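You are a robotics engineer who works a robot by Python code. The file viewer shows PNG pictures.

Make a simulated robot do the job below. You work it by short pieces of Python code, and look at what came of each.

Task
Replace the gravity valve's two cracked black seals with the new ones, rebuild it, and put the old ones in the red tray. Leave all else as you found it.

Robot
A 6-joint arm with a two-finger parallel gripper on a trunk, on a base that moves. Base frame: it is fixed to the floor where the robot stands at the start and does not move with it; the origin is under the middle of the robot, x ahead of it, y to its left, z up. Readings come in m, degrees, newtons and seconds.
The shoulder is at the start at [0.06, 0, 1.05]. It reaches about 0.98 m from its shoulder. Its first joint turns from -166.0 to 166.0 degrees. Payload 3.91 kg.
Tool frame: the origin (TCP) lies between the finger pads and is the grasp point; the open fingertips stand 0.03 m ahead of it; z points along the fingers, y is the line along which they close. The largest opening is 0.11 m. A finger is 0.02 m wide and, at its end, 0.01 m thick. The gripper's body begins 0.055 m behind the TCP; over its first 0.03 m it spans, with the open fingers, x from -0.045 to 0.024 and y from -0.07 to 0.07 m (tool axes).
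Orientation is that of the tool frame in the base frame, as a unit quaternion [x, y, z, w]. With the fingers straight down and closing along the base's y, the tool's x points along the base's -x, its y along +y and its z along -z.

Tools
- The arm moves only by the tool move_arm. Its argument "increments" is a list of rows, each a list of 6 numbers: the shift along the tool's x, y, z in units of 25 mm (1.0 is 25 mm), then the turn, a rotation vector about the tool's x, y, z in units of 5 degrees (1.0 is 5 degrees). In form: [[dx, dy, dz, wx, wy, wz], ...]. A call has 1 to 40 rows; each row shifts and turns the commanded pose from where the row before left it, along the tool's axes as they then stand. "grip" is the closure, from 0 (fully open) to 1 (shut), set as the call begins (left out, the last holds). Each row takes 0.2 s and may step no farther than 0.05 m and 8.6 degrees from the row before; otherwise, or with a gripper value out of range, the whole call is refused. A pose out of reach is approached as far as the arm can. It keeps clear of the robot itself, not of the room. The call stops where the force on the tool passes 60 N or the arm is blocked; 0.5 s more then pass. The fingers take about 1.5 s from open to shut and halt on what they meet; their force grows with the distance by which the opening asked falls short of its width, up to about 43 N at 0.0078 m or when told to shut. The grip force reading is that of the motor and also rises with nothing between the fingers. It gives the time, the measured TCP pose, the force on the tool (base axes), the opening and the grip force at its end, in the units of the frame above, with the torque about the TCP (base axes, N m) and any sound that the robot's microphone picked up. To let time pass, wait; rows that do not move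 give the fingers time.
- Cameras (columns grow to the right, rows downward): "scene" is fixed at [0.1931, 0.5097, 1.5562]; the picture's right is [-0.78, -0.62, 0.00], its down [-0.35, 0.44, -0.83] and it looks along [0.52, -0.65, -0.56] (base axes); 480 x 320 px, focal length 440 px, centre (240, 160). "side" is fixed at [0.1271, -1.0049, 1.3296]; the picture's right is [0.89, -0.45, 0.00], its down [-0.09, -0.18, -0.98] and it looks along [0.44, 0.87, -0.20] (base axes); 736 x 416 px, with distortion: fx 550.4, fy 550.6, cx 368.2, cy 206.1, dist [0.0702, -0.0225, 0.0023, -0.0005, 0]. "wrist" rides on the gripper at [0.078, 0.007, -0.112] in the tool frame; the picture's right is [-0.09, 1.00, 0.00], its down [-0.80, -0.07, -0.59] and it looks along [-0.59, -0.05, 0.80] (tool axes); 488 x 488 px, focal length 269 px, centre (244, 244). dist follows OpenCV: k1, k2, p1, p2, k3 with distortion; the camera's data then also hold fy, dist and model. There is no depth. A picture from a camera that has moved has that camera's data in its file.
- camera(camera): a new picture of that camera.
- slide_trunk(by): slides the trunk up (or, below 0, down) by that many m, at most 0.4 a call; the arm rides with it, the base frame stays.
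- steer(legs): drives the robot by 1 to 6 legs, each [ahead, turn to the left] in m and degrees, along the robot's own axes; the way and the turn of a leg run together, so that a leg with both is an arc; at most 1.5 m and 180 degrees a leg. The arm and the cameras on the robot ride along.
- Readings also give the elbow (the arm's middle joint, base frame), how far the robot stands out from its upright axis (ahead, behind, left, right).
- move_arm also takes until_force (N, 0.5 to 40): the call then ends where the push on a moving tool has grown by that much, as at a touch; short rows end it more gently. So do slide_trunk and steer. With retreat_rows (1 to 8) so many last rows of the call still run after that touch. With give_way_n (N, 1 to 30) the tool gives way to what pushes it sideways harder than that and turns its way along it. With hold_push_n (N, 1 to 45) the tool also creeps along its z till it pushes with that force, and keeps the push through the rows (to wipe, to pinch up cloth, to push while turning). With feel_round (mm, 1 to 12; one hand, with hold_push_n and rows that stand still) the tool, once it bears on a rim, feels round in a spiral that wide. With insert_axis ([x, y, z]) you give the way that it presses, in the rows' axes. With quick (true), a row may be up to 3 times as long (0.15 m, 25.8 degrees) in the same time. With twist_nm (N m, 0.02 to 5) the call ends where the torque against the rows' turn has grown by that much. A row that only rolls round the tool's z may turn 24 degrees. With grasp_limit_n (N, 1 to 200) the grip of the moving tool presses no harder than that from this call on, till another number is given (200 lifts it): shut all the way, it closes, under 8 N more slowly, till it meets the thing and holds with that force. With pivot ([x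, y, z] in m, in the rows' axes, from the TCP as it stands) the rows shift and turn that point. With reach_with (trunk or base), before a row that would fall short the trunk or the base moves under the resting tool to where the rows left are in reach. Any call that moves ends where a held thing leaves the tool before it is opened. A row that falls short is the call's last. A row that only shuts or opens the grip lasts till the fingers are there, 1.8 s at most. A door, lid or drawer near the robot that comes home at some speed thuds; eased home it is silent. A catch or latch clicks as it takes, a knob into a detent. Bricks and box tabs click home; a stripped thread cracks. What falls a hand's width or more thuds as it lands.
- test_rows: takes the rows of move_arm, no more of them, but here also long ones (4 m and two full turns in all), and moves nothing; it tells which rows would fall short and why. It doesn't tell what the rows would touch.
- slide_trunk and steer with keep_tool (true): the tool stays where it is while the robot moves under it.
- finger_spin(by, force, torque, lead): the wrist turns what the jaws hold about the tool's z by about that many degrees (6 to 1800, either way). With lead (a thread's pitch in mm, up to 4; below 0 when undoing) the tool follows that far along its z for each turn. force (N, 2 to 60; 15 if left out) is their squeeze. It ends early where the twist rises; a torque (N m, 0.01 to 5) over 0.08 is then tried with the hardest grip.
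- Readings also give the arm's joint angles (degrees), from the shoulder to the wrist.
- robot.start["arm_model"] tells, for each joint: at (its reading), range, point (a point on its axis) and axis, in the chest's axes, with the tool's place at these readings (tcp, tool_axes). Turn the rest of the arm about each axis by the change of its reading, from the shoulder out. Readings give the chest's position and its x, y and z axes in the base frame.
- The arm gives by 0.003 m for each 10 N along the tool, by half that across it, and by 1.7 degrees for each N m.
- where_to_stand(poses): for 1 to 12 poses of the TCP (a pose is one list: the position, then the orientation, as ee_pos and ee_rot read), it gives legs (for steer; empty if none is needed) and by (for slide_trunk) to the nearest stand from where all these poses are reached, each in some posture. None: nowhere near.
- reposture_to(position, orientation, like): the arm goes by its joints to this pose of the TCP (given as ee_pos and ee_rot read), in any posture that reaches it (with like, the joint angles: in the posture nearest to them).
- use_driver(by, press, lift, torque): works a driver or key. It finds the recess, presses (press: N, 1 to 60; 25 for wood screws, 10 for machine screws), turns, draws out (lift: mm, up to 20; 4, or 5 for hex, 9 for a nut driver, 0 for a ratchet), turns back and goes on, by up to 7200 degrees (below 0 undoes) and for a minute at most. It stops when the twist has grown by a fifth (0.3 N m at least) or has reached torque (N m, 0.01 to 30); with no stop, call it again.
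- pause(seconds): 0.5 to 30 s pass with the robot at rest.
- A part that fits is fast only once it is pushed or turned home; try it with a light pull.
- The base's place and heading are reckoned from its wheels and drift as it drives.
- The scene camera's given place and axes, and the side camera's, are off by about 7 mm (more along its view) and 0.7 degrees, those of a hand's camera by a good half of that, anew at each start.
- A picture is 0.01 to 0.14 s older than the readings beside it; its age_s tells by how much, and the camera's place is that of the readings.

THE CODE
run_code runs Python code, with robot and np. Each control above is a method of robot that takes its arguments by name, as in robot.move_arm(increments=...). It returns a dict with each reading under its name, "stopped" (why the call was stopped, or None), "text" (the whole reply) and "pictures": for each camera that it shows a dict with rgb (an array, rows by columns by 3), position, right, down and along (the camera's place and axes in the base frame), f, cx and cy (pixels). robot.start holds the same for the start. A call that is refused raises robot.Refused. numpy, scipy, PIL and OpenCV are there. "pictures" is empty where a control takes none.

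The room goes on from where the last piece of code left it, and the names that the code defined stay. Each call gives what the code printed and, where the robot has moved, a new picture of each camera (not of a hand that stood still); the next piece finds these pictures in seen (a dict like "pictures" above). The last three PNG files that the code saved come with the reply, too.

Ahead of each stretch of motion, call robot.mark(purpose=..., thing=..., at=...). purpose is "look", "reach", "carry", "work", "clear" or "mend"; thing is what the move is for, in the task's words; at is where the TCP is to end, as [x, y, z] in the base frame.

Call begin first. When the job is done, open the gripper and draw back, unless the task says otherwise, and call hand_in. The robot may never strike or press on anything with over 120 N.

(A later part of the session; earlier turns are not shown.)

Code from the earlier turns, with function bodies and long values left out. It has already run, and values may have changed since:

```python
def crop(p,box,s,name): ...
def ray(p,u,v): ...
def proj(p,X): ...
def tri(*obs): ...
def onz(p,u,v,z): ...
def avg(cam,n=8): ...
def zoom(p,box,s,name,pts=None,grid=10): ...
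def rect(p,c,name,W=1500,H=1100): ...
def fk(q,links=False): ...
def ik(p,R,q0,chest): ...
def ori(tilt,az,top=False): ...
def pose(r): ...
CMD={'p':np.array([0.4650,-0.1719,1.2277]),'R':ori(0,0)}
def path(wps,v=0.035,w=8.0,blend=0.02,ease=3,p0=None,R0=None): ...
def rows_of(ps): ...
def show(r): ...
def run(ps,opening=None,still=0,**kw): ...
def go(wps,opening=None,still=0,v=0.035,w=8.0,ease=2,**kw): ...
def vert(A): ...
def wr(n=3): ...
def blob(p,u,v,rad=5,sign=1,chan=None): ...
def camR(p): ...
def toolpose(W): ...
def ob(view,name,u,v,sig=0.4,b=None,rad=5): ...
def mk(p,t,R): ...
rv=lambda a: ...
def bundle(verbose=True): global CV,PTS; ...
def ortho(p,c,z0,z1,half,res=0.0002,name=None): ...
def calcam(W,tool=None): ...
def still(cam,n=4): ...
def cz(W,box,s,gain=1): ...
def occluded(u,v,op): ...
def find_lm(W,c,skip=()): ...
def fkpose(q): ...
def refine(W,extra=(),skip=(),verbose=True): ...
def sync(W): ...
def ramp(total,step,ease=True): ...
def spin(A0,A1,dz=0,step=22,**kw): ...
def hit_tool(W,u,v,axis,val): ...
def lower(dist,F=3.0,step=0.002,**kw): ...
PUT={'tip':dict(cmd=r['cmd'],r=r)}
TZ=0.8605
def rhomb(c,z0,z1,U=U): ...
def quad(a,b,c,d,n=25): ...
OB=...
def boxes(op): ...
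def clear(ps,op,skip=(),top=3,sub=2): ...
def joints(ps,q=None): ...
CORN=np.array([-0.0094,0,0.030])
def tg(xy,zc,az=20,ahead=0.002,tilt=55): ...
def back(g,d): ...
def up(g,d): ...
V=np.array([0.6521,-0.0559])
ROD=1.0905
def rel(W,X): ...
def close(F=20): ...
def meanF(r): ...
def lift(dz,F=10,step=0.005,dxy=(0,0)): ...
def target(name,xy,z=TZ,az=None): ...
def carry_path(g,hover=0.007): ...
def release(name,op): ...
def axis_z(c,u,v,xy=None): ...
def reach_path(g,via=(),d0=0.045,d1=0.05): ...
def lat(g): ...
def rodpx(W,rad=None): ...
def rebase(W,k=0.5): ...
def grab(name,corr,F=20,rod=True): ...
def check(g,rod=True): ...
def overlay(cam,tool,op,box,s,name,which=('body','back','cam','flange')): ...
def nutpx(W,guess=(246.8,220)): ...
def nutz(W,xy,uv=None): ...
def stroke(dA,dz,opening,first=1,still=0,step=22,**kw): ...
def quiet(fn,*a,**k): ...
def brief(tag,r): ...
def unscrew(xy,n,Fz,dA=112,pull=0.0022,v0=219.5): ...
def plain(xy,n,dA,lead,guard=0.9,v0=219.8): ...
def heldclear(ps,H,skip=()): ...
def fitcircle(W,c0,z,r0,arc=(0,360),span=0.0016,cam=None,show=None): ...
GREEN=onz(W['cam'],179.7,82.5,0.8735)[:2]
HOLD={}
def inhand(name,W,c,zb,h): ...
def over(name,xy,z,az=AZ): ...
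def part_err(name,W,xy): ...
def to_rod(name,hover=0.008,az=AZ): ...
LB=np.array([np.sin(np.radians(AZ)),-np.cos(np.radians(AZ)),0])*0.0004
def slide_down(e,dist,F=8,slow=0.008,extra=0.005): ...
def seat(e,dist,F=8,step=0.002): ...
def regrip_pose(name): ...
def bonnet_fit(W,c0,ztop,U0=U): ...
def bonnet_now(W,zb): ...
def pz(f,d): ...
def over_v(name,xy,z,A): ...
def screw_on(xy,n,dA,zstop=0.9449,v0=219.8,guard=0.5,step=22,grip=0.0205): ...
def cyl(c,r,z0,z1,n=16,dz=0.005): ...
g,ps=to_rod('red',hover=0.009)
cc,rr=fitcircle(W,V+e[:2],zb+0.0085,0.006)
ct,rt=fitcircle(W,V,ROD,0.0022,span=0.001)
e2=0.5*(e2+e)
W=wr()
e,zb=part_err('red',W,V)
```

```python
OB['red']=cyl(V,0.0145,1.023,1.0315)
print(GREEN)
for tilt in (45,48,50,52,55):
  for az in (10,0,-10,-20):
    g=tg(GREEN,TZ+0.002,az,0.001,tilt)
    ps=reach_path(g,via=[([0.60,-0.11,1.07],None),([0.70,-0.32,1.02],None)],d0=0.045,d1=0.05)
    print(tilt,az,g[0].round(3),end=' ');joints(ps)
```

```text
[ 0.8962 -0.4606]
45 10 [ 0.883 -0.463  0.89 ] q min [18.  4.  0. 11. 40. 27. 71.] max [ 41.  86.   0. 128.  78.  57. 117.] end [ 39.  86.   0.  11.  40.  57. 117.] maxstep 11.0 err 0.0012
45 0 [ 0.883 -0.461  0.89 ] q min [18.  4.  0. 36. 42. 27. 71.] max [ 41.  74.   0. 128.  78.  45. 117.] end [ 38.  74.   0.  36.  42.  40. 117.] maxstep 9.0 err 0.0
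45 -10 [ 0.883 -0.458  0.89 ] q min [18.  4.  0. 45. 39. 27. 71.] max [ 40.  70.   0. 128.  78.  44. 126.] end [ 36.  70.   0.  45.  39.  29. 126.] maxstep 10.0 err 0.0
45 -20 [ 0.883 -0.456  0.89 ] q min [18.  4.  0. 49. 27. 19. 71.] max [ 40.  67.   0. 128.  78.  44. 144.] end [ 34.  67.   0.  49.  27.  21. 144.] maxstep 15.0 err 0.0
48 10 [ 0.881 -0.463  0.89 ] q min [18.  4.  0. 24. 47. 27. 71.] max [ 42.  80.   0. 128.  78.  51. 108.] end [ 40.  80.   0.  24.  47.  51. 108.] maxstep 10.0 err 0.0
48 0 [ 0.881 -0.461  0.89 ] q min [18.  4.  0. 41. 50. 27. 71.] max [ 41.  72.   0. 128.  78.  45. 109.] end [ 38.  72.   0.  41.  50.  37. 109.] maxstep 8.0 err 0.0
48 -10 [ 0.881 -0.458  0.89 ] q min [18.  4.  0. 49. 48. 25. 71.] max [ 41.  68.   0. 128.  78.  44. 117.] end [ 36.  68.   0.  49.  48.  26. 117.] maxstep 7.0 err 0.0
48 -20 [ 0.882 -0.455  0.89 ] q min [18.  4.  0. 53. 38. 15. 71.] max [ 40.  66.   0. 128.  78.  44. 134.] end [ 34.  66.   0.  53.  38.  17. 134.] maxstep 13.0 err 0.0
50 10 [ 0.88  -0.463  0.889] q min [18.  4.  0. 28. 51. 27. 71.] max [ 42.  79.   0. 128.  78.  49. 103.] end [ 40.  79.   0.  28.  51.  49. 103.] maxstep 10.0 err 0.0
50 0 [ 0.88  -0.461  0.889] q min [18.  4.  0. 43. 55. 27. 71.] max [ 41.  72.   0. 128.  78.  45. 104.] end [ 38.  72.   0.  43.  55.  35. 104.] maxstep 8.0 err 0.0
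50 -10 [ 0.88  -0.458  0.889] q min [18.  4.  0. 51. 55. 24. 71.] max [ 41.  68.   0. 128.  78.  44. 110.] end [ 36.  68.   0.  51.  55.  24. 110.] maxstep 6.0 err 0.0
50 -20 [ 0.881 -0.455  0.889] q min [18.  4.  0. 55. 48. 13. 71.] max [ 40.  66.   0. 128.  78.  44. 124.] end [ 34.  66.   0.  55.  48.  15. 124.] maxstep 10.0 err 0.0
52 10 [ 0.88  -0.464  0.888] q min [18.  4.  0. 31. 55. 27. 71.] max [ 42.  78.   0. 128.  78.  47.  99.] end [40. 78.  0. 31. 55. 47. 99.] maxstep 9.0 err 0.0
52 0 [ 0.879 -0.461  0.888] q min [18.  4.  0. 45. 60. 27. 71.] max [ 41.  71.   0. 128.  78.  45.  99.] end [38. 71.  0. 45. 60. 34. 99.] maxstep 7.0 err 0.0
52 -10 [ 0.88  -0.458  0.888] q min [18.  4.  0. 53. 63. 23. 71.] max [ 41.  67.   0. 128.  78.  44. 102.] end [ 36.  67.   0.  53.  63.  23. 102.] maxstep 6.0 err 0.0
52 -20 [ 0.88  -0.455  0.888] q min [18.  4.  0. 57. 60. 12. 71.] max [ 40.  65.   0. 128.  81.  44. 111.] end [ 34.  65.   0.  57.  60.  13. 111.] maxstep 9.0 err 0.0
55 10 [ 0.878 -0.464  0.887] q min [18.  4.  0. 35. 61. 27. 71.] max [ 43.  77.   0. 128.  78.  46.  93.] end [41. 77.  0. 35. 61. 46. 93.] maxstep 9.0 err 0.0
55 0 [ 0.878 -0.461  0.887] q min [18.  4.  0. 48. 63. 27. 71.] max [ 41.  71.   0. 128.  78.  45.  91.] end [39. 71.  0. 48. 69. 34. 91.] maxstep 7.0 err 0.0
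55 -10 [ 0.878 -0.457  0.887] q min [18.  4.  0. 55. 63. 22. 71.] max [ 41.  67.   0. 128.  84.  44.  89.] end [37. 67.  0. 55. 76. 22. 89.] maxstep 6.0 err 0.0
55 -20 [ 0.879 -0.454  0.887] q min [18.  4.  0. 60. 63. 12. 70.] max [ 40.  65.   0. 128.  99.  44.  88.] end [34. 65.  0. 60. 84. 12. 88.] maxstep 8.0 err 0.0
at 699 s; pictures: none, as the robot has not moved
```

```python
g=tg(GREEN,TZ+0.002,0,0.001,48)
gh=back(g,0.03)
cur=(CMD['p'].copy(),CMD['R'].copy());b=back(cur,0.045)
ps=path([(b[0]+[0,0,0.010],b[1],0.02),([0.615,-0.135,1.08],None),([0.72,-0.33,1.03],g[1]),back(g,0.075),(gh[0],gh[1],0.025)],v=0.042,ease=3)
clear(ps,0.058,top=5);joints(ps)
for p,R in ps: print(p.round(3))
print(robot.test_rows(increments=rows_of(ps+[g]))['text'])
```

```text
clear [('red', np.float64(14.3), 'ftip-1', 0), ('rod', np.float64(16.2), 'ftip-1', 4), ('green', np.float64(16.4), 'ftip-1', 18), ('sleeve', np.float64(18.1), 'ftip-1', 0), ('table_f', np.float64(21.6), 'ftip1', 18), ('table', np.float64(39.7), 'fing1', 18), ('spring', np.float64(44.4), 'ftip-1', 0)] rows 19
q min [18.  4.  0. 50. 53. 27. 73.] max [ 40.  66.   0. 128.  78.  36. 104.] end [ 39.  66.   0.  50.  53.  36. 104.] maxstep 9.0 err 0.0
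[ 0.637 -0.062  1.054]
[ 0.631 -0.064  1.062]
[ 0.623 -0.069  1.074]
[ 0.616 -0.084  1.082]
[ 0.616 -0.11   1.083]
[ 0.625 -0.146  1.077]
[ 0.641 -0.183  1.068]
[ 0.66  -0.219  1.059]
[ 0.679 -0.254  1.049]
[ 0.699 -0.29   1.04 ]
[ 0.719 -0.324  1.027]
[ 0.741 -0.355  1.012]
[ 0.764 -0.384  0.993]
[ 0.787 -0.412  0.973]
[ 0.809 -0.437  0.954]
[ 0.83  -0.453  0.935]
[ 0.846 -0.46   0.921]
[ 0.855 -0.461  0.913]
[ 0.859 -0.461  0.91 ]
every row is in reach
at 699 s; pictures: scene, wrist, side
```

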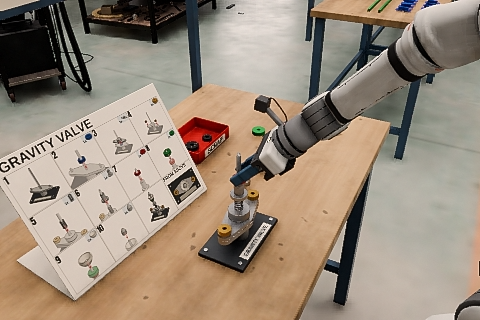

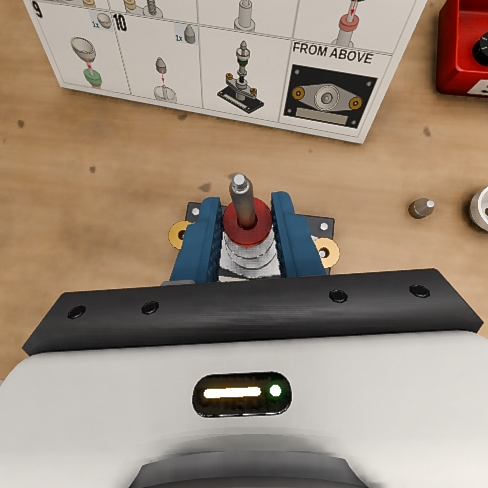

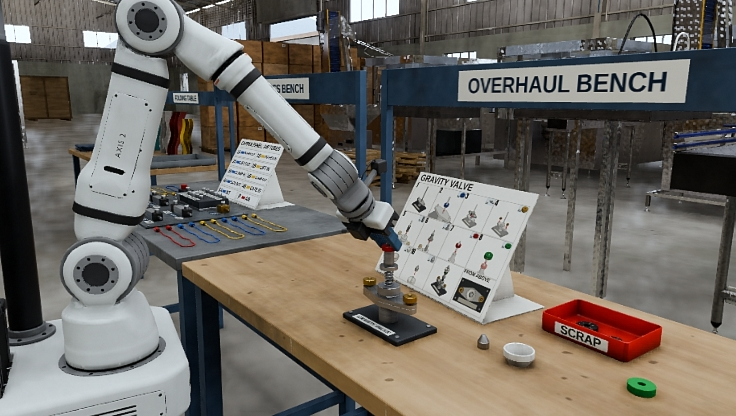

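```python
robot.mark(purpose='clear',thing='red ring',at=[float(x) for x in ps[2][0]])
run([],opening=0.058,still=1)
robot.mark(purpose='reach',thing='new green seal',at=[float(x) for x in g[0]])
run(ps)
W=wr();refine(W)
print(proj(W['cam'],np.array([[*GREEN,0.8735]])))
c,rr=fitcircle(W,GREEN,0.8735,0.0058,span=0.003)
c1,rr=fitcircle(W,c,0.8735,0.0205,arc=(-100,100),span=0.002)
zoom(W,(170,120,330,280),5,'g.png',[])
```

```text
t 699.6 p [ 0.6389 -0.0619  1.0503] dp_mm [-0.2 -0.5 -0.5] dR [ 0.05 -0.44  0.08] F [0.4, -0.3, -0.9] T [0.01, -0.01, -0.01] open 0.0576 gf 0.1 q [17.7, 9.3, 0.0, 127.5, 79.6, 27.7, 71.2] stopped None
   | mean force: [0.1, -0.3, 0.26]
   | joints allow a turn about the tool's z of: [100.0, -240.0]
t 703.9 p [ 0.8598 -0.4589  0.9092] dp_mm [ 0.9  1.7 -0.4] dR [ 0.12 -0.16  0.3 ] F [-0.1, -0.5, -0.6] T [-0.01, 0.03, 0.01] open 0.0576 gf 0.1 q [38.9, 66.6, 0.0, 49.5, 53.6, 35.8, 103.7] stopped None
   | joints allow a turn about the tool's z of: [70.0, -270.0]
lm ['k7'] rms 0.09061303165459272 tool [ 0.8595 -0.4594  0.9086] vs read [-0.8 -0.4 -0.7] vs fk [-0.8 -1.   0.6] vs cmd [ 0.6  1.2 -1. ] [ 0.1  -0.11  0.23]
[[248.545  195.7095]]
circle [ 0.897  -0.4598] r mm 5.76 med res 0.16
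circle [ 0.8968 -0.4598] r mm 20.71 med res 0.09
at 704 s; pictures: scene, wrist, side, g.png
```

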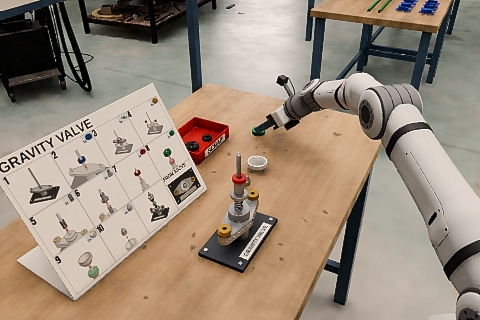

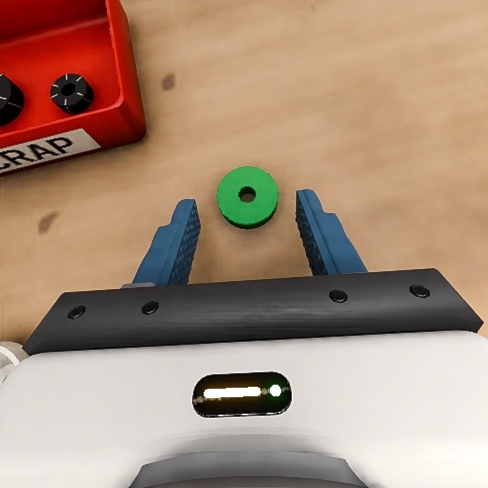

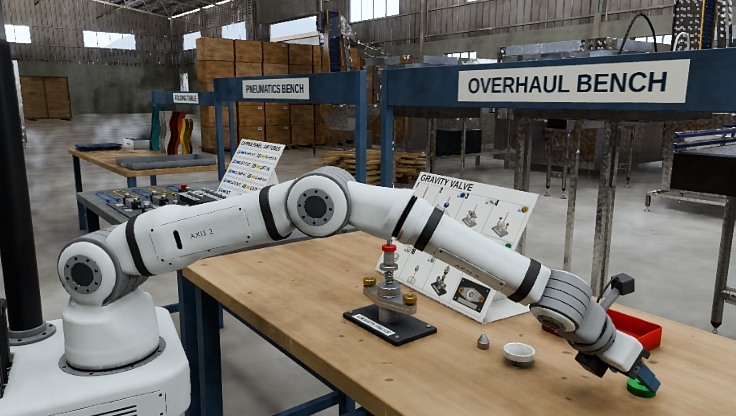

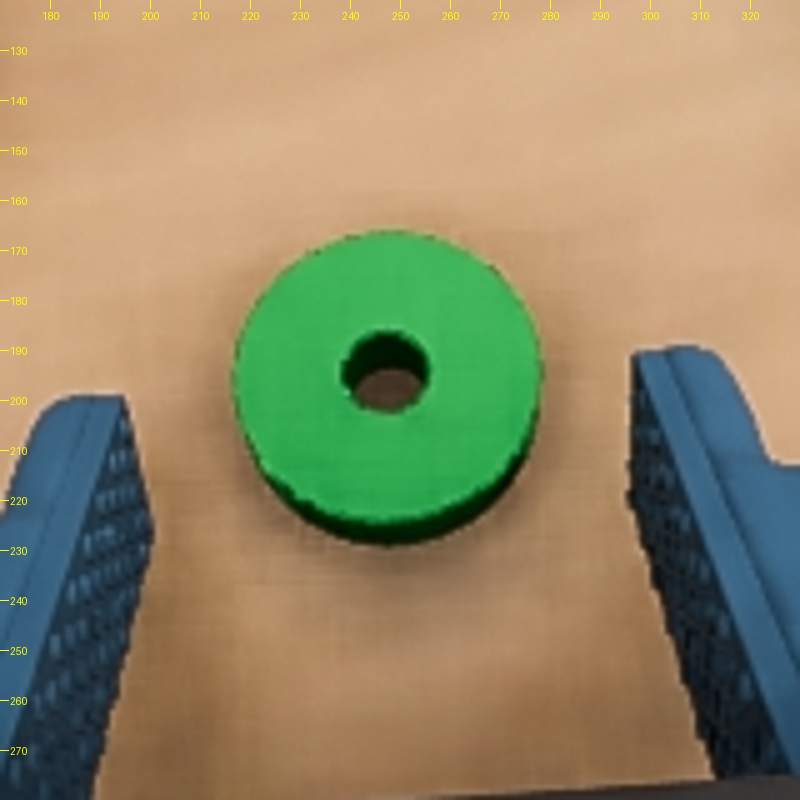

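```python
c=(c+c1)/2
g=tg(c,TZ+0.0025,0,0.001,48)
off=(W['tool'][0]-CMD['p'])*0.6;off[2]=0
p0=CMD['p'].copy();p1=g[0]-off
r=run([(p0+(p1-p0)*k,g[1]) for k in (0.15,0.4,0.65,0.82,0.93,1.0)],until_force=4)
W=wr();refine(W)
c,rr=fitcircle(W,c,0.8735,0.0058)
f,l=lat(g);X=W['tool'][0]+W['tool'][1]@CORN
print('corner',X,'rel',(X[:2]-c)@f[:2]*1000,(X[:2]-c)@l[:2]*1000,(X[2]-TZ)*1000)
if not r['stopped'] and abs((X[:2]-c)@l[:2])<0.002:
    close(20)
    W=wr();refine(W)
    c,rr=fitcircle(W,c,0.8735,0.0058)
    c1,rr=fitcircle(W,c,0.8735,0.0205,arc=(-70,70))
zoom(W,(170,150,330,310),5,'g.png',[])
```

```text
t 705.8 p [ 0.8824 -0.4587  0.8914] dp_mm [0.9 1.8 1.3] dR [ 0.12 -0.16  0.3 ] F [-0.7, 0.6, 0.4] T [-0.01, -0.01, 0.02] open 0.0576 gf 0.1 q [37.8, 72.2, 0.0, 40.5, 49.7, 37.0, 109.2] stopped None
   | joints allow a turn about the tool's z of: [60.0, -280.0]
lm [] rms None tool [ 0.8833 -0.4591  0.8911] vs read [0. 0. 0.] vs fk [ 0.4 -0.8 -0.2] vs cmd [1.8 1.4 1.1] [ 0.1  -0.19  0.23]
circle [ 0.898  -0.4604] r mm 5.78 med res 0.14
corner [ 0.8994 -0.459   0.8641] rel 1.403768852368037 1.432112398307317 3.622772311470346
t 707.5 p [ 0.8823 -0.4595  0.8901] dp_mm [0.8 1.  0. ] dR [ 0.16 -0.16  0.2 ] F [-0.2, 0.1, 0.0] T [0.01, 0.01, 0.02] open 0.0399 gf 21.1 q [37.8, 72.3, 0.0, 40.3, 49.6, 37.1, 109.4] stopped None
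   | mean force: [-0.1, -0.06, 0.02]
   | joints allow a turn about the tool's z of: [60.0, -280.0]
lm ['k7'] rms 0.05864395619237817 tool [ 0.8819 -0.4597  0.8909] vs read [-0.3  0.6  0.4] vs fk [-1.2 -1.3 -0.3] vs cmd [0.4 0.8 0.8] [ 0.17 -0.15  0.17]
circle [ 0.8975 -0.4598] r mm 5.61 med res 0.12
circle [ 0.8973 -0.4598] r mm 20.88 med res 0.08
at 707 s; pictures: scene, wrist, side, g.png
```

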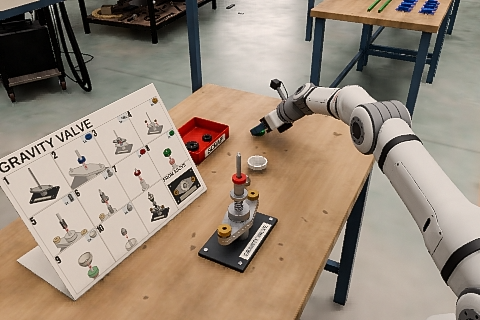

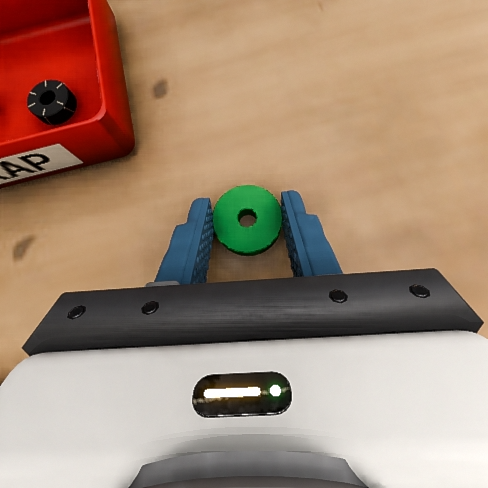

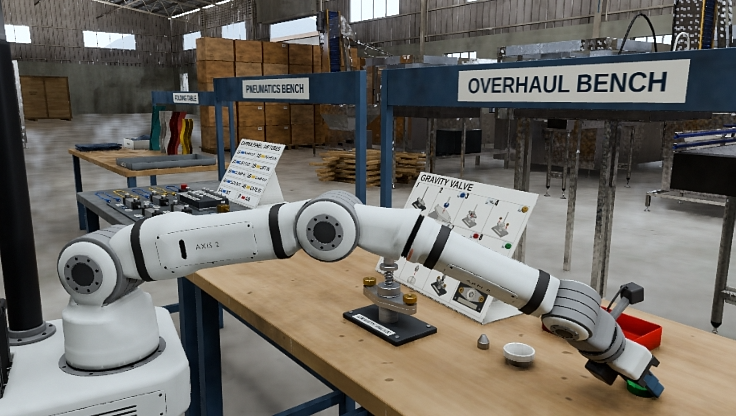

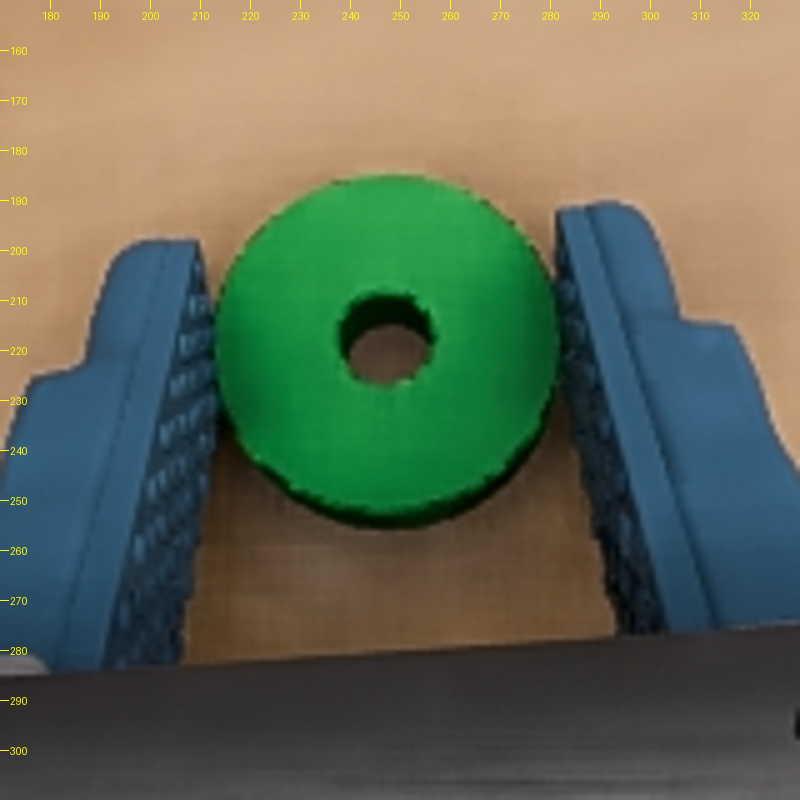

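```python
c=(c+c1)/2
inhand('green',W,c,TZ,0.013)
del OB['green']
g,ps=to_rod('green',hover=0.009)
clear(ps,0.040);joints(ps)
for p,R in ps: 
    X=p+R@HOLD['green']['b']; print(X.round(3), round(np.linalg.norm(X[:2]-V),3))
print(robot.test_rows(increments=rows_of(ps))['text'])
```

```text
green bottom in tool [-0.0123  0.0002  0.0318]
clear [('table_f', np.float64(4.0), 'ftip1', 0), ('rod', np.float64(18.1), 'ftip-1', 17), ('table', np.float64(22.1), 'fing1', 0), ('tray', np.float64(62.9), 'ftip-1', 2), ('red', np.float64(73.1), 'ftip1', 19)] rows 20
q min [18.  2.  0. 40. 48. 32. 87.] max [ 38.  72.   0. 123.  65.  39. 112.] end [ 18.   2.   0. 123.  65.  32.  90.] maxstep 10.0 err 0.0
[ 0.897 -0.461  0.864] 0.473
[ 0.897 -0.461  0.874] 0.473
[ 0.896 -0.459  0.892] 0.471
[ 0.89  -0.449  0.913] 0.459
[ 0.877 -0.428  0.933] 0.435
[ 0.859 -0.398  0.953] 0.4
[ 0.84  -0.366  0.973] 0.362
[ 0.821 -0.334  0.992] 0.325
[ 0.802 -0.302  1.012] 0.288
[ 0.782 -0.27   1.031] 0.251
[ 0.763 -0.238  1.051] 0.213
[ 0.744 -0.206  1.07 ] 0.176
[ 0.724 -0.175  1.088] 0.139
[ 0.706 -0.144  1.1  ] 0.103
[ 0.688 -0.114  1.108] 0.068
[ 0.673 -0.09   1.109] 0.04
[ 0.662 -0.072  1.107] 0.019
[ 0.656 -0.062  1.105] 0.008
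[ 0.653 -0.058  1.102] 0.002
[ 0.652 -0.056  1.102] 0.0
every row is in reach
at 707 s; pictures: scene, wrist, side
```

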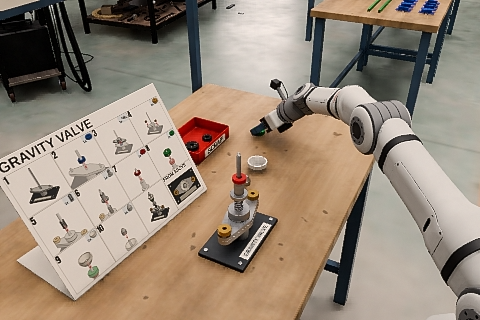

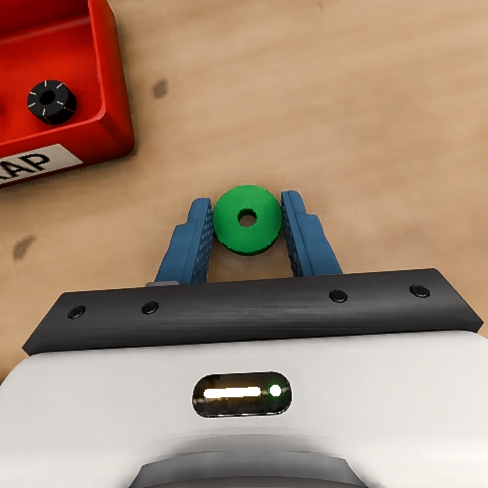

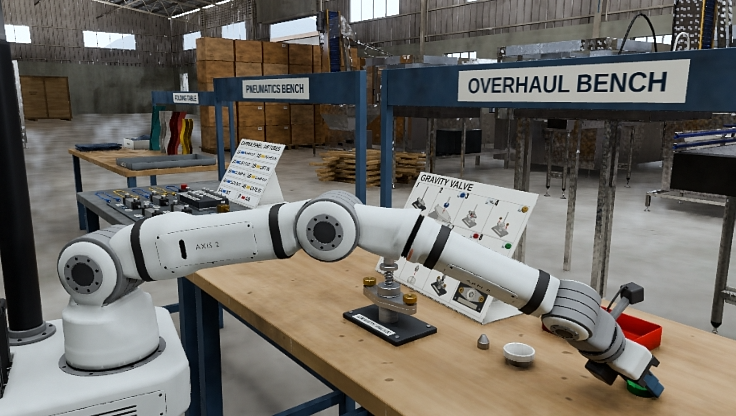

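```python
robot.mark(purpose='carry',thing='new green seal',at=[float(g[0][0]),float(g[0][1]),float(g[0][2]-(ROD+0.009-1.0315))])
run(ps)
W=wr();refine(W);e,zb=part_err('green',W,V)
print(proj(W['cam'],np.array([[*V,ROD],[*V,zb+0.013],[*V,zb]])))
cc,rr=fitcircle(W,V+e[:2],zb+0.013,0.0058)
cc1,rr=fitcircle(W,V+e[:2],zb+0.013,0.0208,arc=(-70,70))
zoom(W,(205,180,295,270),9,'g.png',[])
```

```text
t 711.8 p [ 0.6368 -0.0618  1.1319] dp_mm [-0.9 -0.3 -0. ] dR [ 0.28 -0.06  0.09] F [0.8, 0.4, -1.2] T [0.0, 0.01, -0.01] open 0.0403 gf 21.1 q [18.7, 1.9, 0.0, 122.8, 64.9, 32.7, 89.3] stopped None
   | joints allow a turn about the tool's z of: [80.0, -260.0]
lm ['k4', 'k5', 'k6', 'k7'] rms 0.11137620157289217 tool [ 0.6363 -0.063   1.132 ] vs read [-0.3 -0.4  0.1] vs fk [-0.5  0.1  0.2] vs cmd [-1.4 -1.6  0. ] [ 0.24 -0.02  0.03]
green bottom at [ 0.6507 -0.0573  1.1016] xy err mm [-1.4 -1.4] lean deg [ 0.05 -0.02]
[[247.9525 226.5693]
 [245.6389 215.3134]
 [246.968  221.7797]]
circle [ 0.6512 -0.057 ] r mm 5.67 med res 0.2
circle [ 0.651  -0.0571] r mm 20.57 med res 0.07
at 712 s; pictures: scene, wrist, side, g.png
```

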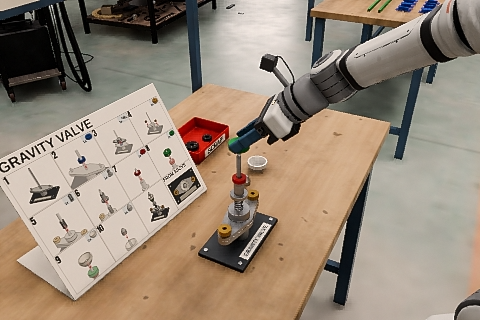

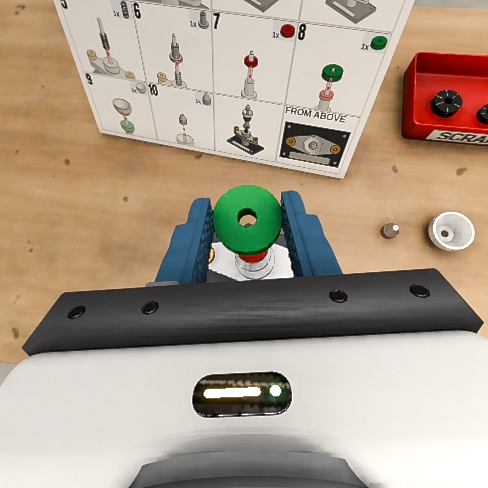

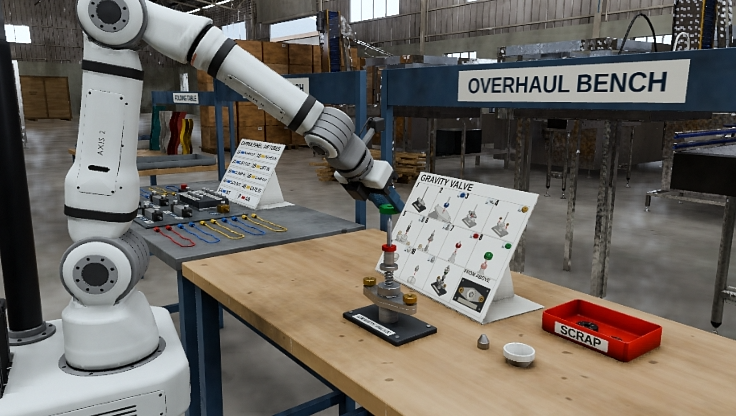

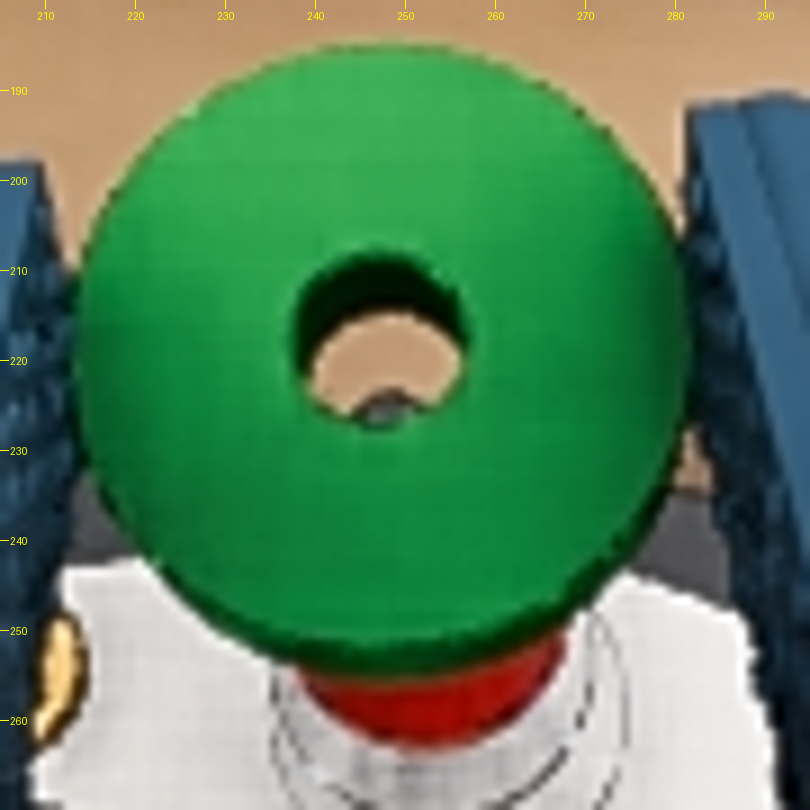

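```python
rebase(W,1.0)
e=np.array([*(0.5*(cc+cc1)-V),0]);print(e)
r=slide_down(e*0.85-LB*0.3, zb-1.0315, 8, extra=0.004)
W=wr();refine(W);e,zb=part_err('green',W,V)
zoom(W,(170,150,330,310),5,'g.png',[])
```

```text
[-0.001  -0.0012  0.    ]
t 715.4 p [ 0.6373 -0.0615  1.0745] dp_mm [ 0.1  0.7 16.6] dR [ 0.28 -0.06  0.09] F [-0.3, -0.3, 0.4] T [-0.02, 0.03, 0.0] open 0.0403 gf 20.7 q [18.4, 6.9, 0.0, 127.4, 80.2, 29.6, 71.7] stopped stopped in row 12: the force on the tool changed by as much as was asked; the commanded pose now lies on the row's line, as far along as the tool got
   | joints allow a turn about the tool's z of: [100.0, -240.0]
   | stopped in row 12: the force on the tool changed by as much as was asked; the commanded pose now lies on the row's line, as far along as the tool got
   rows 17
lm ['k4', 'k5', 'k6'] rms 0.08198436973850323 tool [ 0.6376 -0.0621  1.0742] vs read [-0.7  0.1  0.1] vs fk [ 0.2 -0.9  0.2] vs cmd [ 0.4  0.1 -0. ] [0.32 0.02 0.09]
green bottom at [ 0.652  -0.0563  1.0438] xy err mm [-0.1 -0.4] lean deg [ 0.09 -0.11]
at 715 s; pictures: scene, wrist, side, g.png
```

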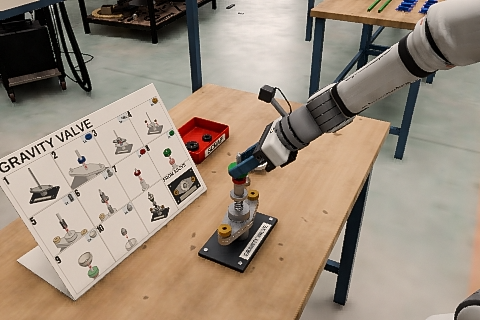

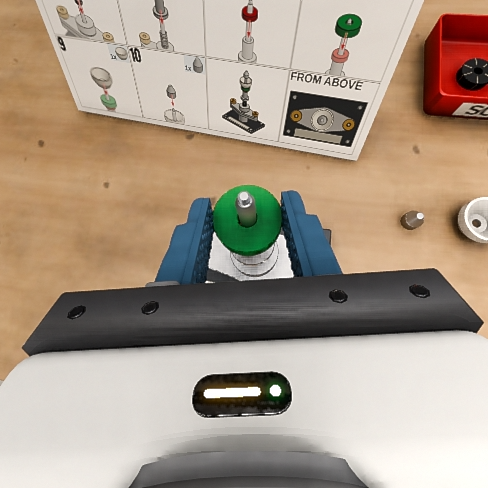

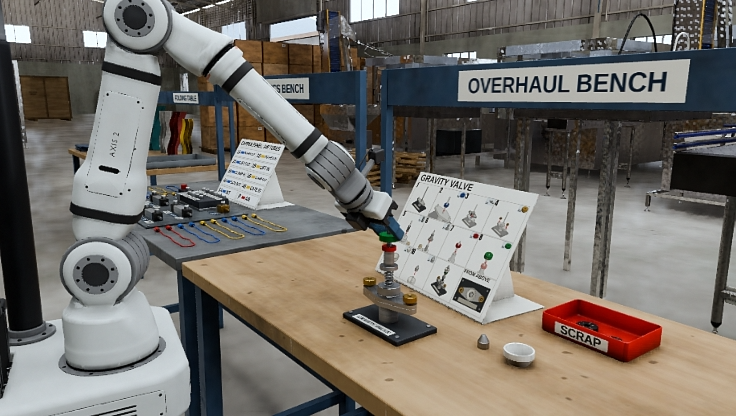

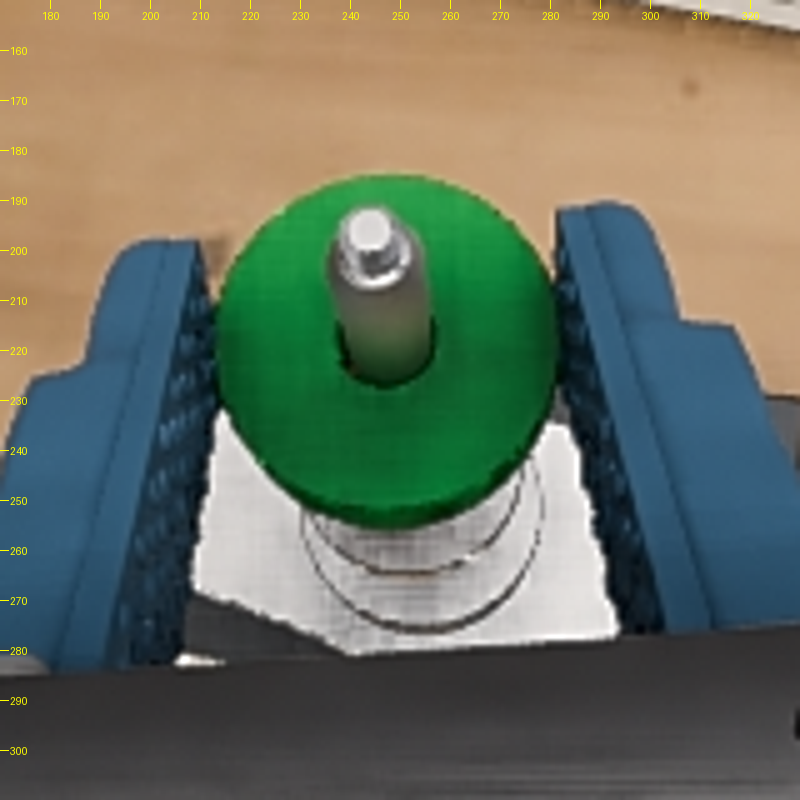

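```python
rebase(W,1.0)
r=seat(e*0.7-LB*0.3, zb-1.0315+0.004, 10)
W=wr();refine(W);e,zb=part_err('green',W,V)
zoom(W,(170,150,330,310),5,'g.png',[])
```

```text
t 718.0 p [ 0.6378 -0.0619  1.0624] dp_mm [0.1 0.  3.2] dR [ 0.33 -0.31  0.09] F [-1.5, -1.3, 0.2] T [-0.01, 0.04, 0.01] open 0.0403 gf 21.4 q [18.4, 8.1, 0.0, 128.2, 84.2, 29.3, 67.2] stopped stopped in row 8: the force on the tool changed by as much as was asked; the commanded pose now lies on the row's line, as far along as the tool got
   | joints allow a turn about the tool's z of: [100.0, -240.0]
   | stopped in row 8: the force on the tool changed by as much as was asked; the commanded pose now lies on the row's line, as far along as the tool got
   rows 8
lm ['k4', 'k5', 'k6'] rms 0.06976446934690649 tool [ 0.6376 -0.0622  1.0625] vs read [-0.2 -0.   0.2] vs fk [-0.4 -0.8 -0.2] vs cmd [-0.1 -0.2 -0.1] [ 0.28 -0.3   0.03]
green bottom at [ 0.6521 -0.0564  1.0321] xy err mm [ 0.  -0.5] lean deg [-0.23 -0.07]
at 718 s; pictures: scene, wrist, side, g.png
```

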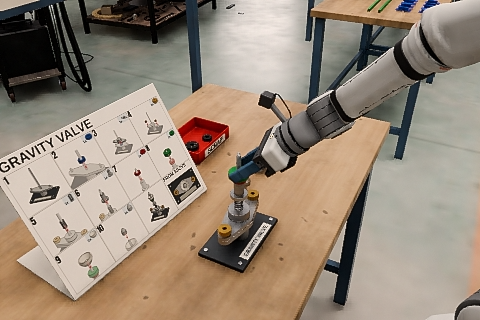

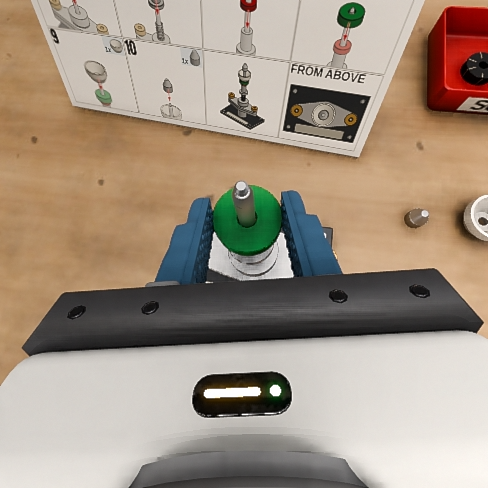

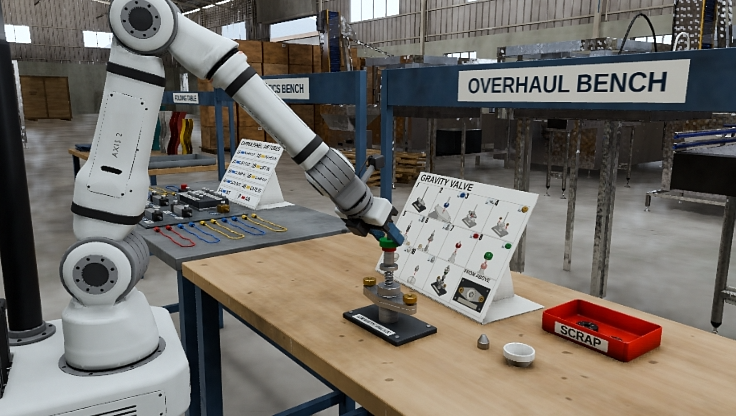

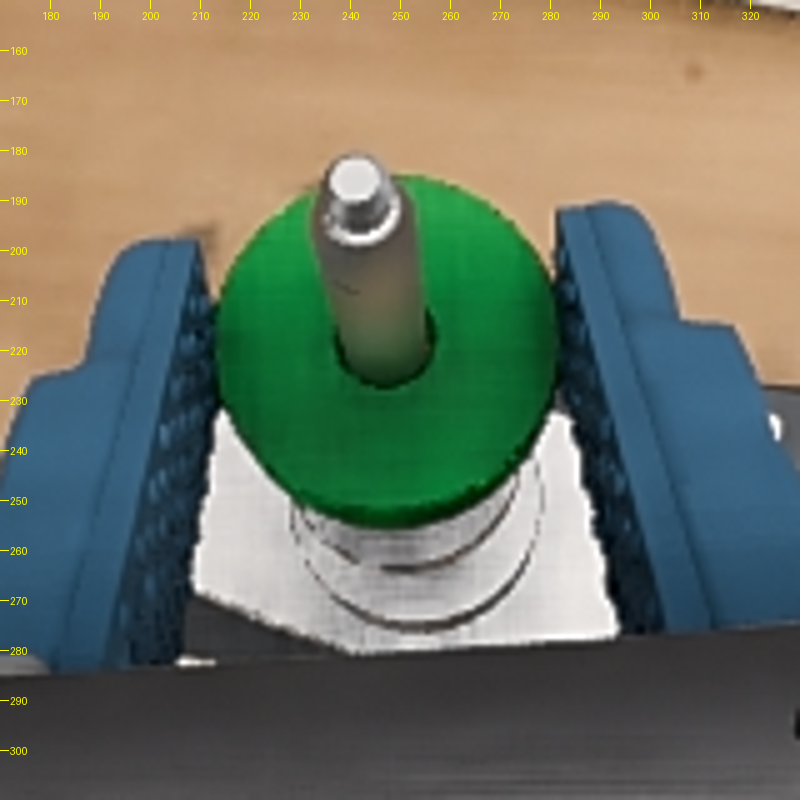

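```python
OB['green']=cyl(V,0.021,1.0315,1.0445)
g=regrip_pose('cup');print(g[0], PUT['cup']['cmd'][0])
X=g[0]+g[1]@CORN;print('corner',X)
gh=(g[0]+[0,0,0.007],g[1])
ps=reach_path(gh,via=[([0.60,-0.12,1.065],None),([0.67,-0.27,0.995],g[1])],d0=0.05,d1=0.06)
clear(ps,0.070,top=5);joints(ps)
for p,R in ps: print(p.round(3))
zoom(PUT['cup']['W'],(170,140,330,300),5,'c0.png',[])
zoom(PUT['cup']['Wh'],(170,140,330,300),5,'c1.png',[])
print(OB['cup'].min(0),OB['cup'].max(0))
```

```text
[ 0.7731 -0.3054  0.8864] [ 0.7736 -0.3053  0.8859]
corner [ 0.7909 -0.2982  0.8615]
clear [('cup', np.float64(7.5), 'ftip-1', 17), ('table_f', np.float64(7.5), 'ftip1', 17), ('green', np.float64(13.8), 'ftip-1', 0), ('tip', np.float64(20.5), 'ftip-1', 16), ('red', np.float64(20.9), 'ftip-1', 0), ('table', np.float64(23.0), 'fing1', 17), ('sleeve', np.float64(27.6), 'ftip-1', 0)] rows 18
q min [19.  3.  0. 88. 74. 29. 50.] max [ 42.  51.   0. 129.  86.  48.  76.] end [38. 51.  0. 88. 86. 45. 52.] maxstep 7.0 err 0.0
[ 0.636 -0.063  1.065]
[ 0.63  -0.065  1.073]
[ 0.621 -0.069  1.084]
[ 0.611 -0.077  1.093]
[ 0.605 -0.092  1.088]
[ 0.606 -0.117  1.073]
[ 0.614 -0.148  1.053]
[ 0.628 -0.18   1.037]
[ 0.644 -0.214  1.021]
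[ 0.66  -0.245  1.005]
[ 0.678 -0.273  0.985]
[ 0.698 -0.296  0.962]
[ 0.719 -0.311  0.94 ]
[ 0.736 -0.316  0.922]
[ 0.752 -0.314  0.91 ]
[ 0.763 -0.309  0.901]
[ 0.77  -0.306  0.895]
[ 0.773 -0.305  0.893]
[ 0.758  -0.327   0.8755] [ 0.812  -0.273   0.8865]
at 718 s; pictures: c0.png, c1.png
```

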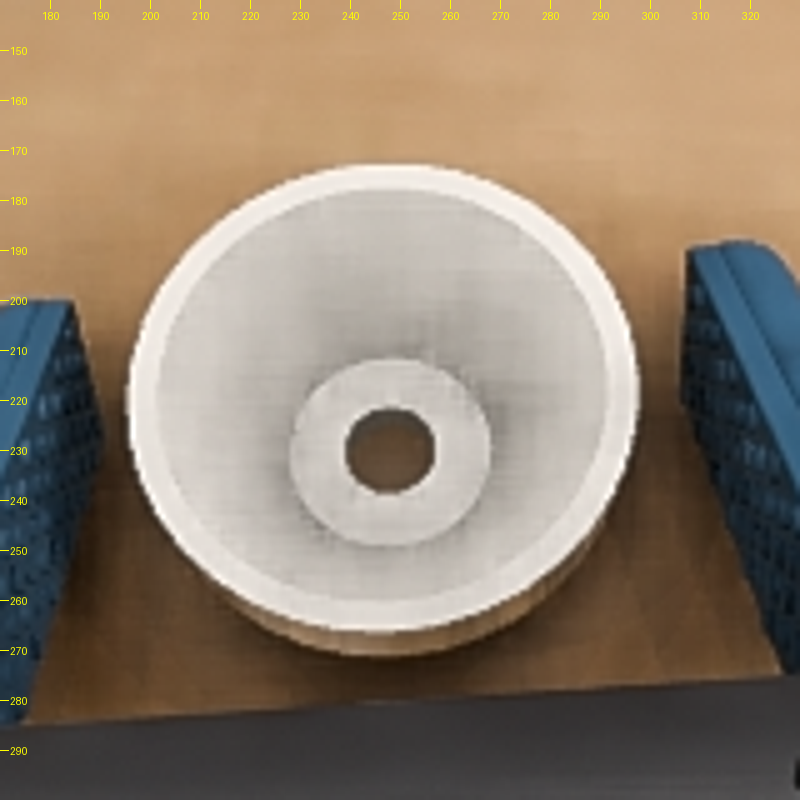

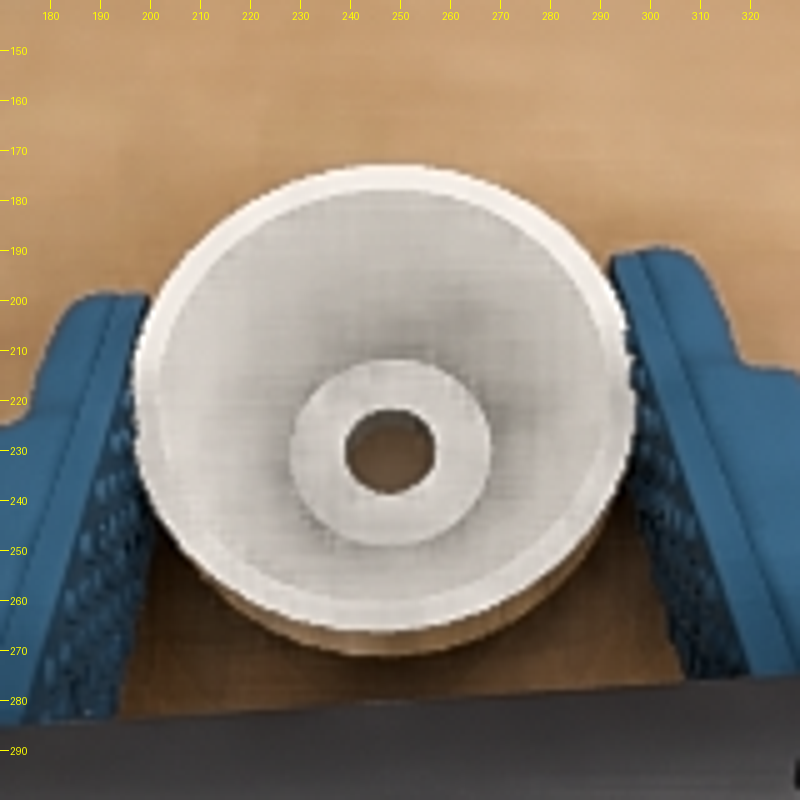

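```python
gh=(g[0]+[0,0,0.0035],g[1])
ps=reach_path(gh,via=[([0.60,-0.12,1.065],None),([0.67,-0.27,0.995],g[1])],d0=0.05,d1=0.06)
clear(ps,0.070,top=3)
robot.mark(purpose='clear',thing='new green seal',at=[float(x) for x in ps[2][0]])
run([],opening=0.070,still=1)
robot.mark(purpose='reach',thing='white cup',at=[float(x) for x in gh[0]])
run(ps)
W,e=check(gh,rod=False)
c,rr=fitcircle(W,[0.785,-0.30],TZ+0.003,0.0058,span=0.003)
c1,rr=fitcircle(W,c,TZ+0.0245,0.027,arc=(-80,80),span=0.002)
zoom(W,(170,140,330,300),5,'c.png',[])
```

```text
clear [('table_f', np.float64(4.0), 'ftip1', 17), ('cup', np.float64(7.5), 'ftip-1', 17), ('green', np.float64(13.8), 'ftip-1', 0), ('table', np.float64(19.5), 'fing1', 17), ('tip', np.float64(20.1), 'fing-1', 17)] rows 18
t 718.9 p [ 0.6392 -0.0614  1.0628] dp_mm [1.5 0.5 0.2] dR [ 0.33 -0.31  0.09] F [-0.2, 0.6, 0.5] T [-0.03, -0.02, -0.01] open 0.07 gf 0.1 q [18.3, 8.3, 0.0, 128.0, 84.3, 29.2, 67.1] stopped None
   | mean force: [-0.44, -0.4, 0.11]
   | joints allow a turn about the tool's z of: [100.0, -240.0]
t 723.0 p [ 0.7751 -0.3026  0.8892] dp_mm [ 2.   2.8 -0.7] dR [0.12 0.17 0.18] F [-0.1, 0.9, -0.5] T [0.05, 0.01, 0.0] open 0.07 gf 0.1 q [37.4, 51.9, 0.0, 88.0, 85.5, 45.2, 51.9] stopped None
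   | joints allow a turn about the tool's z of: [120.0, -220.0]
lm ['k6', 'k7'] rms 0.22381098048249373 tool [ 0.7745 -0.3037  0.8896] vs read [-1.   0.   0.2] vs fk [-0.3  0.4 -0.7] vs cmd [ 1.4  1.7 -0.3] [0.14 0.16 0.21]
err fwd,left,up mm [ 1.9  1.  -0.3]
circle [ 0.7855 -0.3002] r mm 5.49 med res 0.07
circle [ 0.7845 -0.3007] r mm 26.92 med res 0.06
at 723 s; pictures: scene, wrist, side, c.png
```

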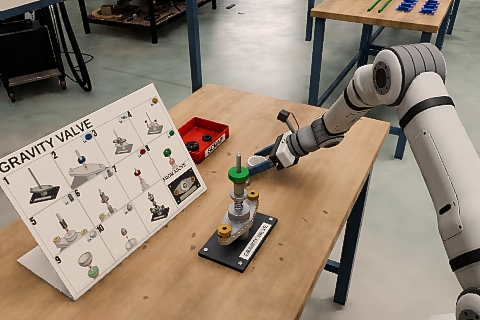

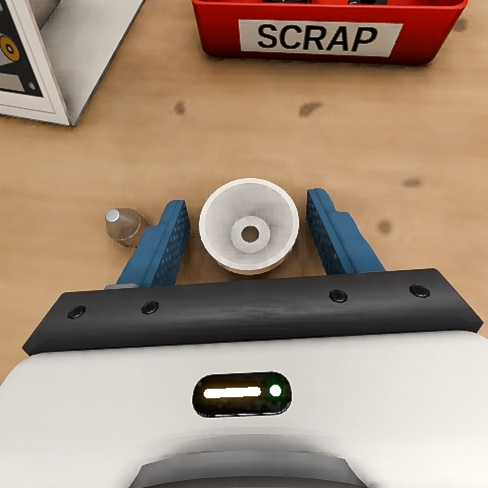

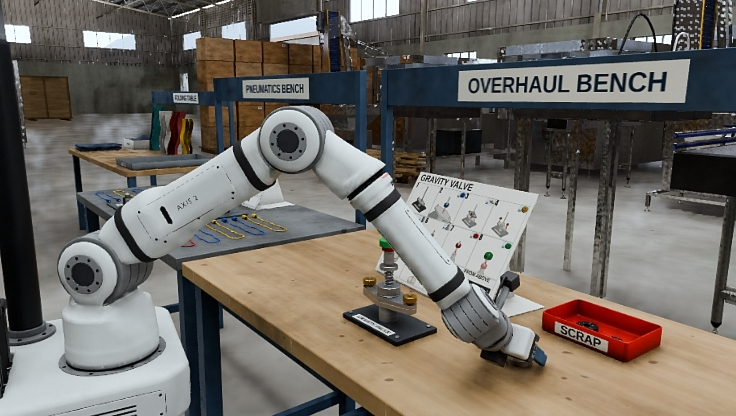

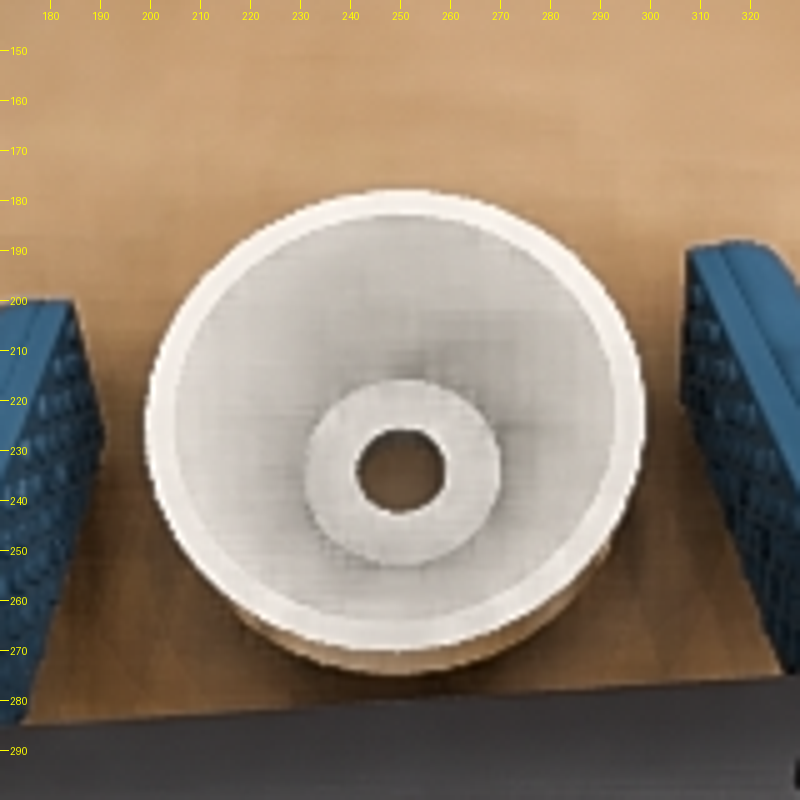

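```python
close(18)
W=wr();refine(W)
c,rr=fitcircle(W,c,TZ+0.003,0.0055,span=0.002)
c1,rr=fitcircle(W,c1,TZ+0.0245,0.027,arc=(-70,70),span=0.0012)
c2,rr=fitcircle(W,c1,TZ+0.0245,0.0243,span=0.0010)
for z in (0.002,0.004,0.006): fitcircle(W,c,TZ+z,0.0055)
zoom(W,(170,140,330,300),5,'c.png',[])
```

```text
t 724.4 p [ 0.7755 -0.303   0.8893] dp_mm [ 2.4  2.4 -0.6] dR [-0.05 -0.02  0.34] F [0.2, -0.3, 0.3] T [0.02, 0.0, -0.02] open 0.0518 gf 15.8 q [37.4, 51.9, 0.0, 88.0, 85.7, 45.1, 51.5] stopped None
   | mean force: [0.05, 0.24, 0.28]
   | joints allow a turn about the tool's z of: [120.0, -220.0]
lm ['k6', 'k7'] rms 0.16073542739837313 tool [ 0.7746 -0.3044  0.89  ] vs read [-0.7 -0.5 -0.1] vs fk [-0.5  0.2 -0.4] vs cmd [1.5 1.  0.1] [-0.05 -0.01  0.27]
circle [ 0.785  -0.3001] r mm 5.5 med res 0.05
circle [ 0.7841 -0.3006] r mm 27.02 med res 0.05
circle [ 0.7841 -0.3005] r mm 23.81 med res 0.03
circle [ 0.7854 -0.2999] r mm 5.53 med res 0.05
circle [ 0.7847 -0.3003] r mm 5.46 med res 0.06
circle [ 0.784  -0.3006] r mm 5.39 med res 0.06
at 724 s; pictures: scene, wrist, side, c.png
```

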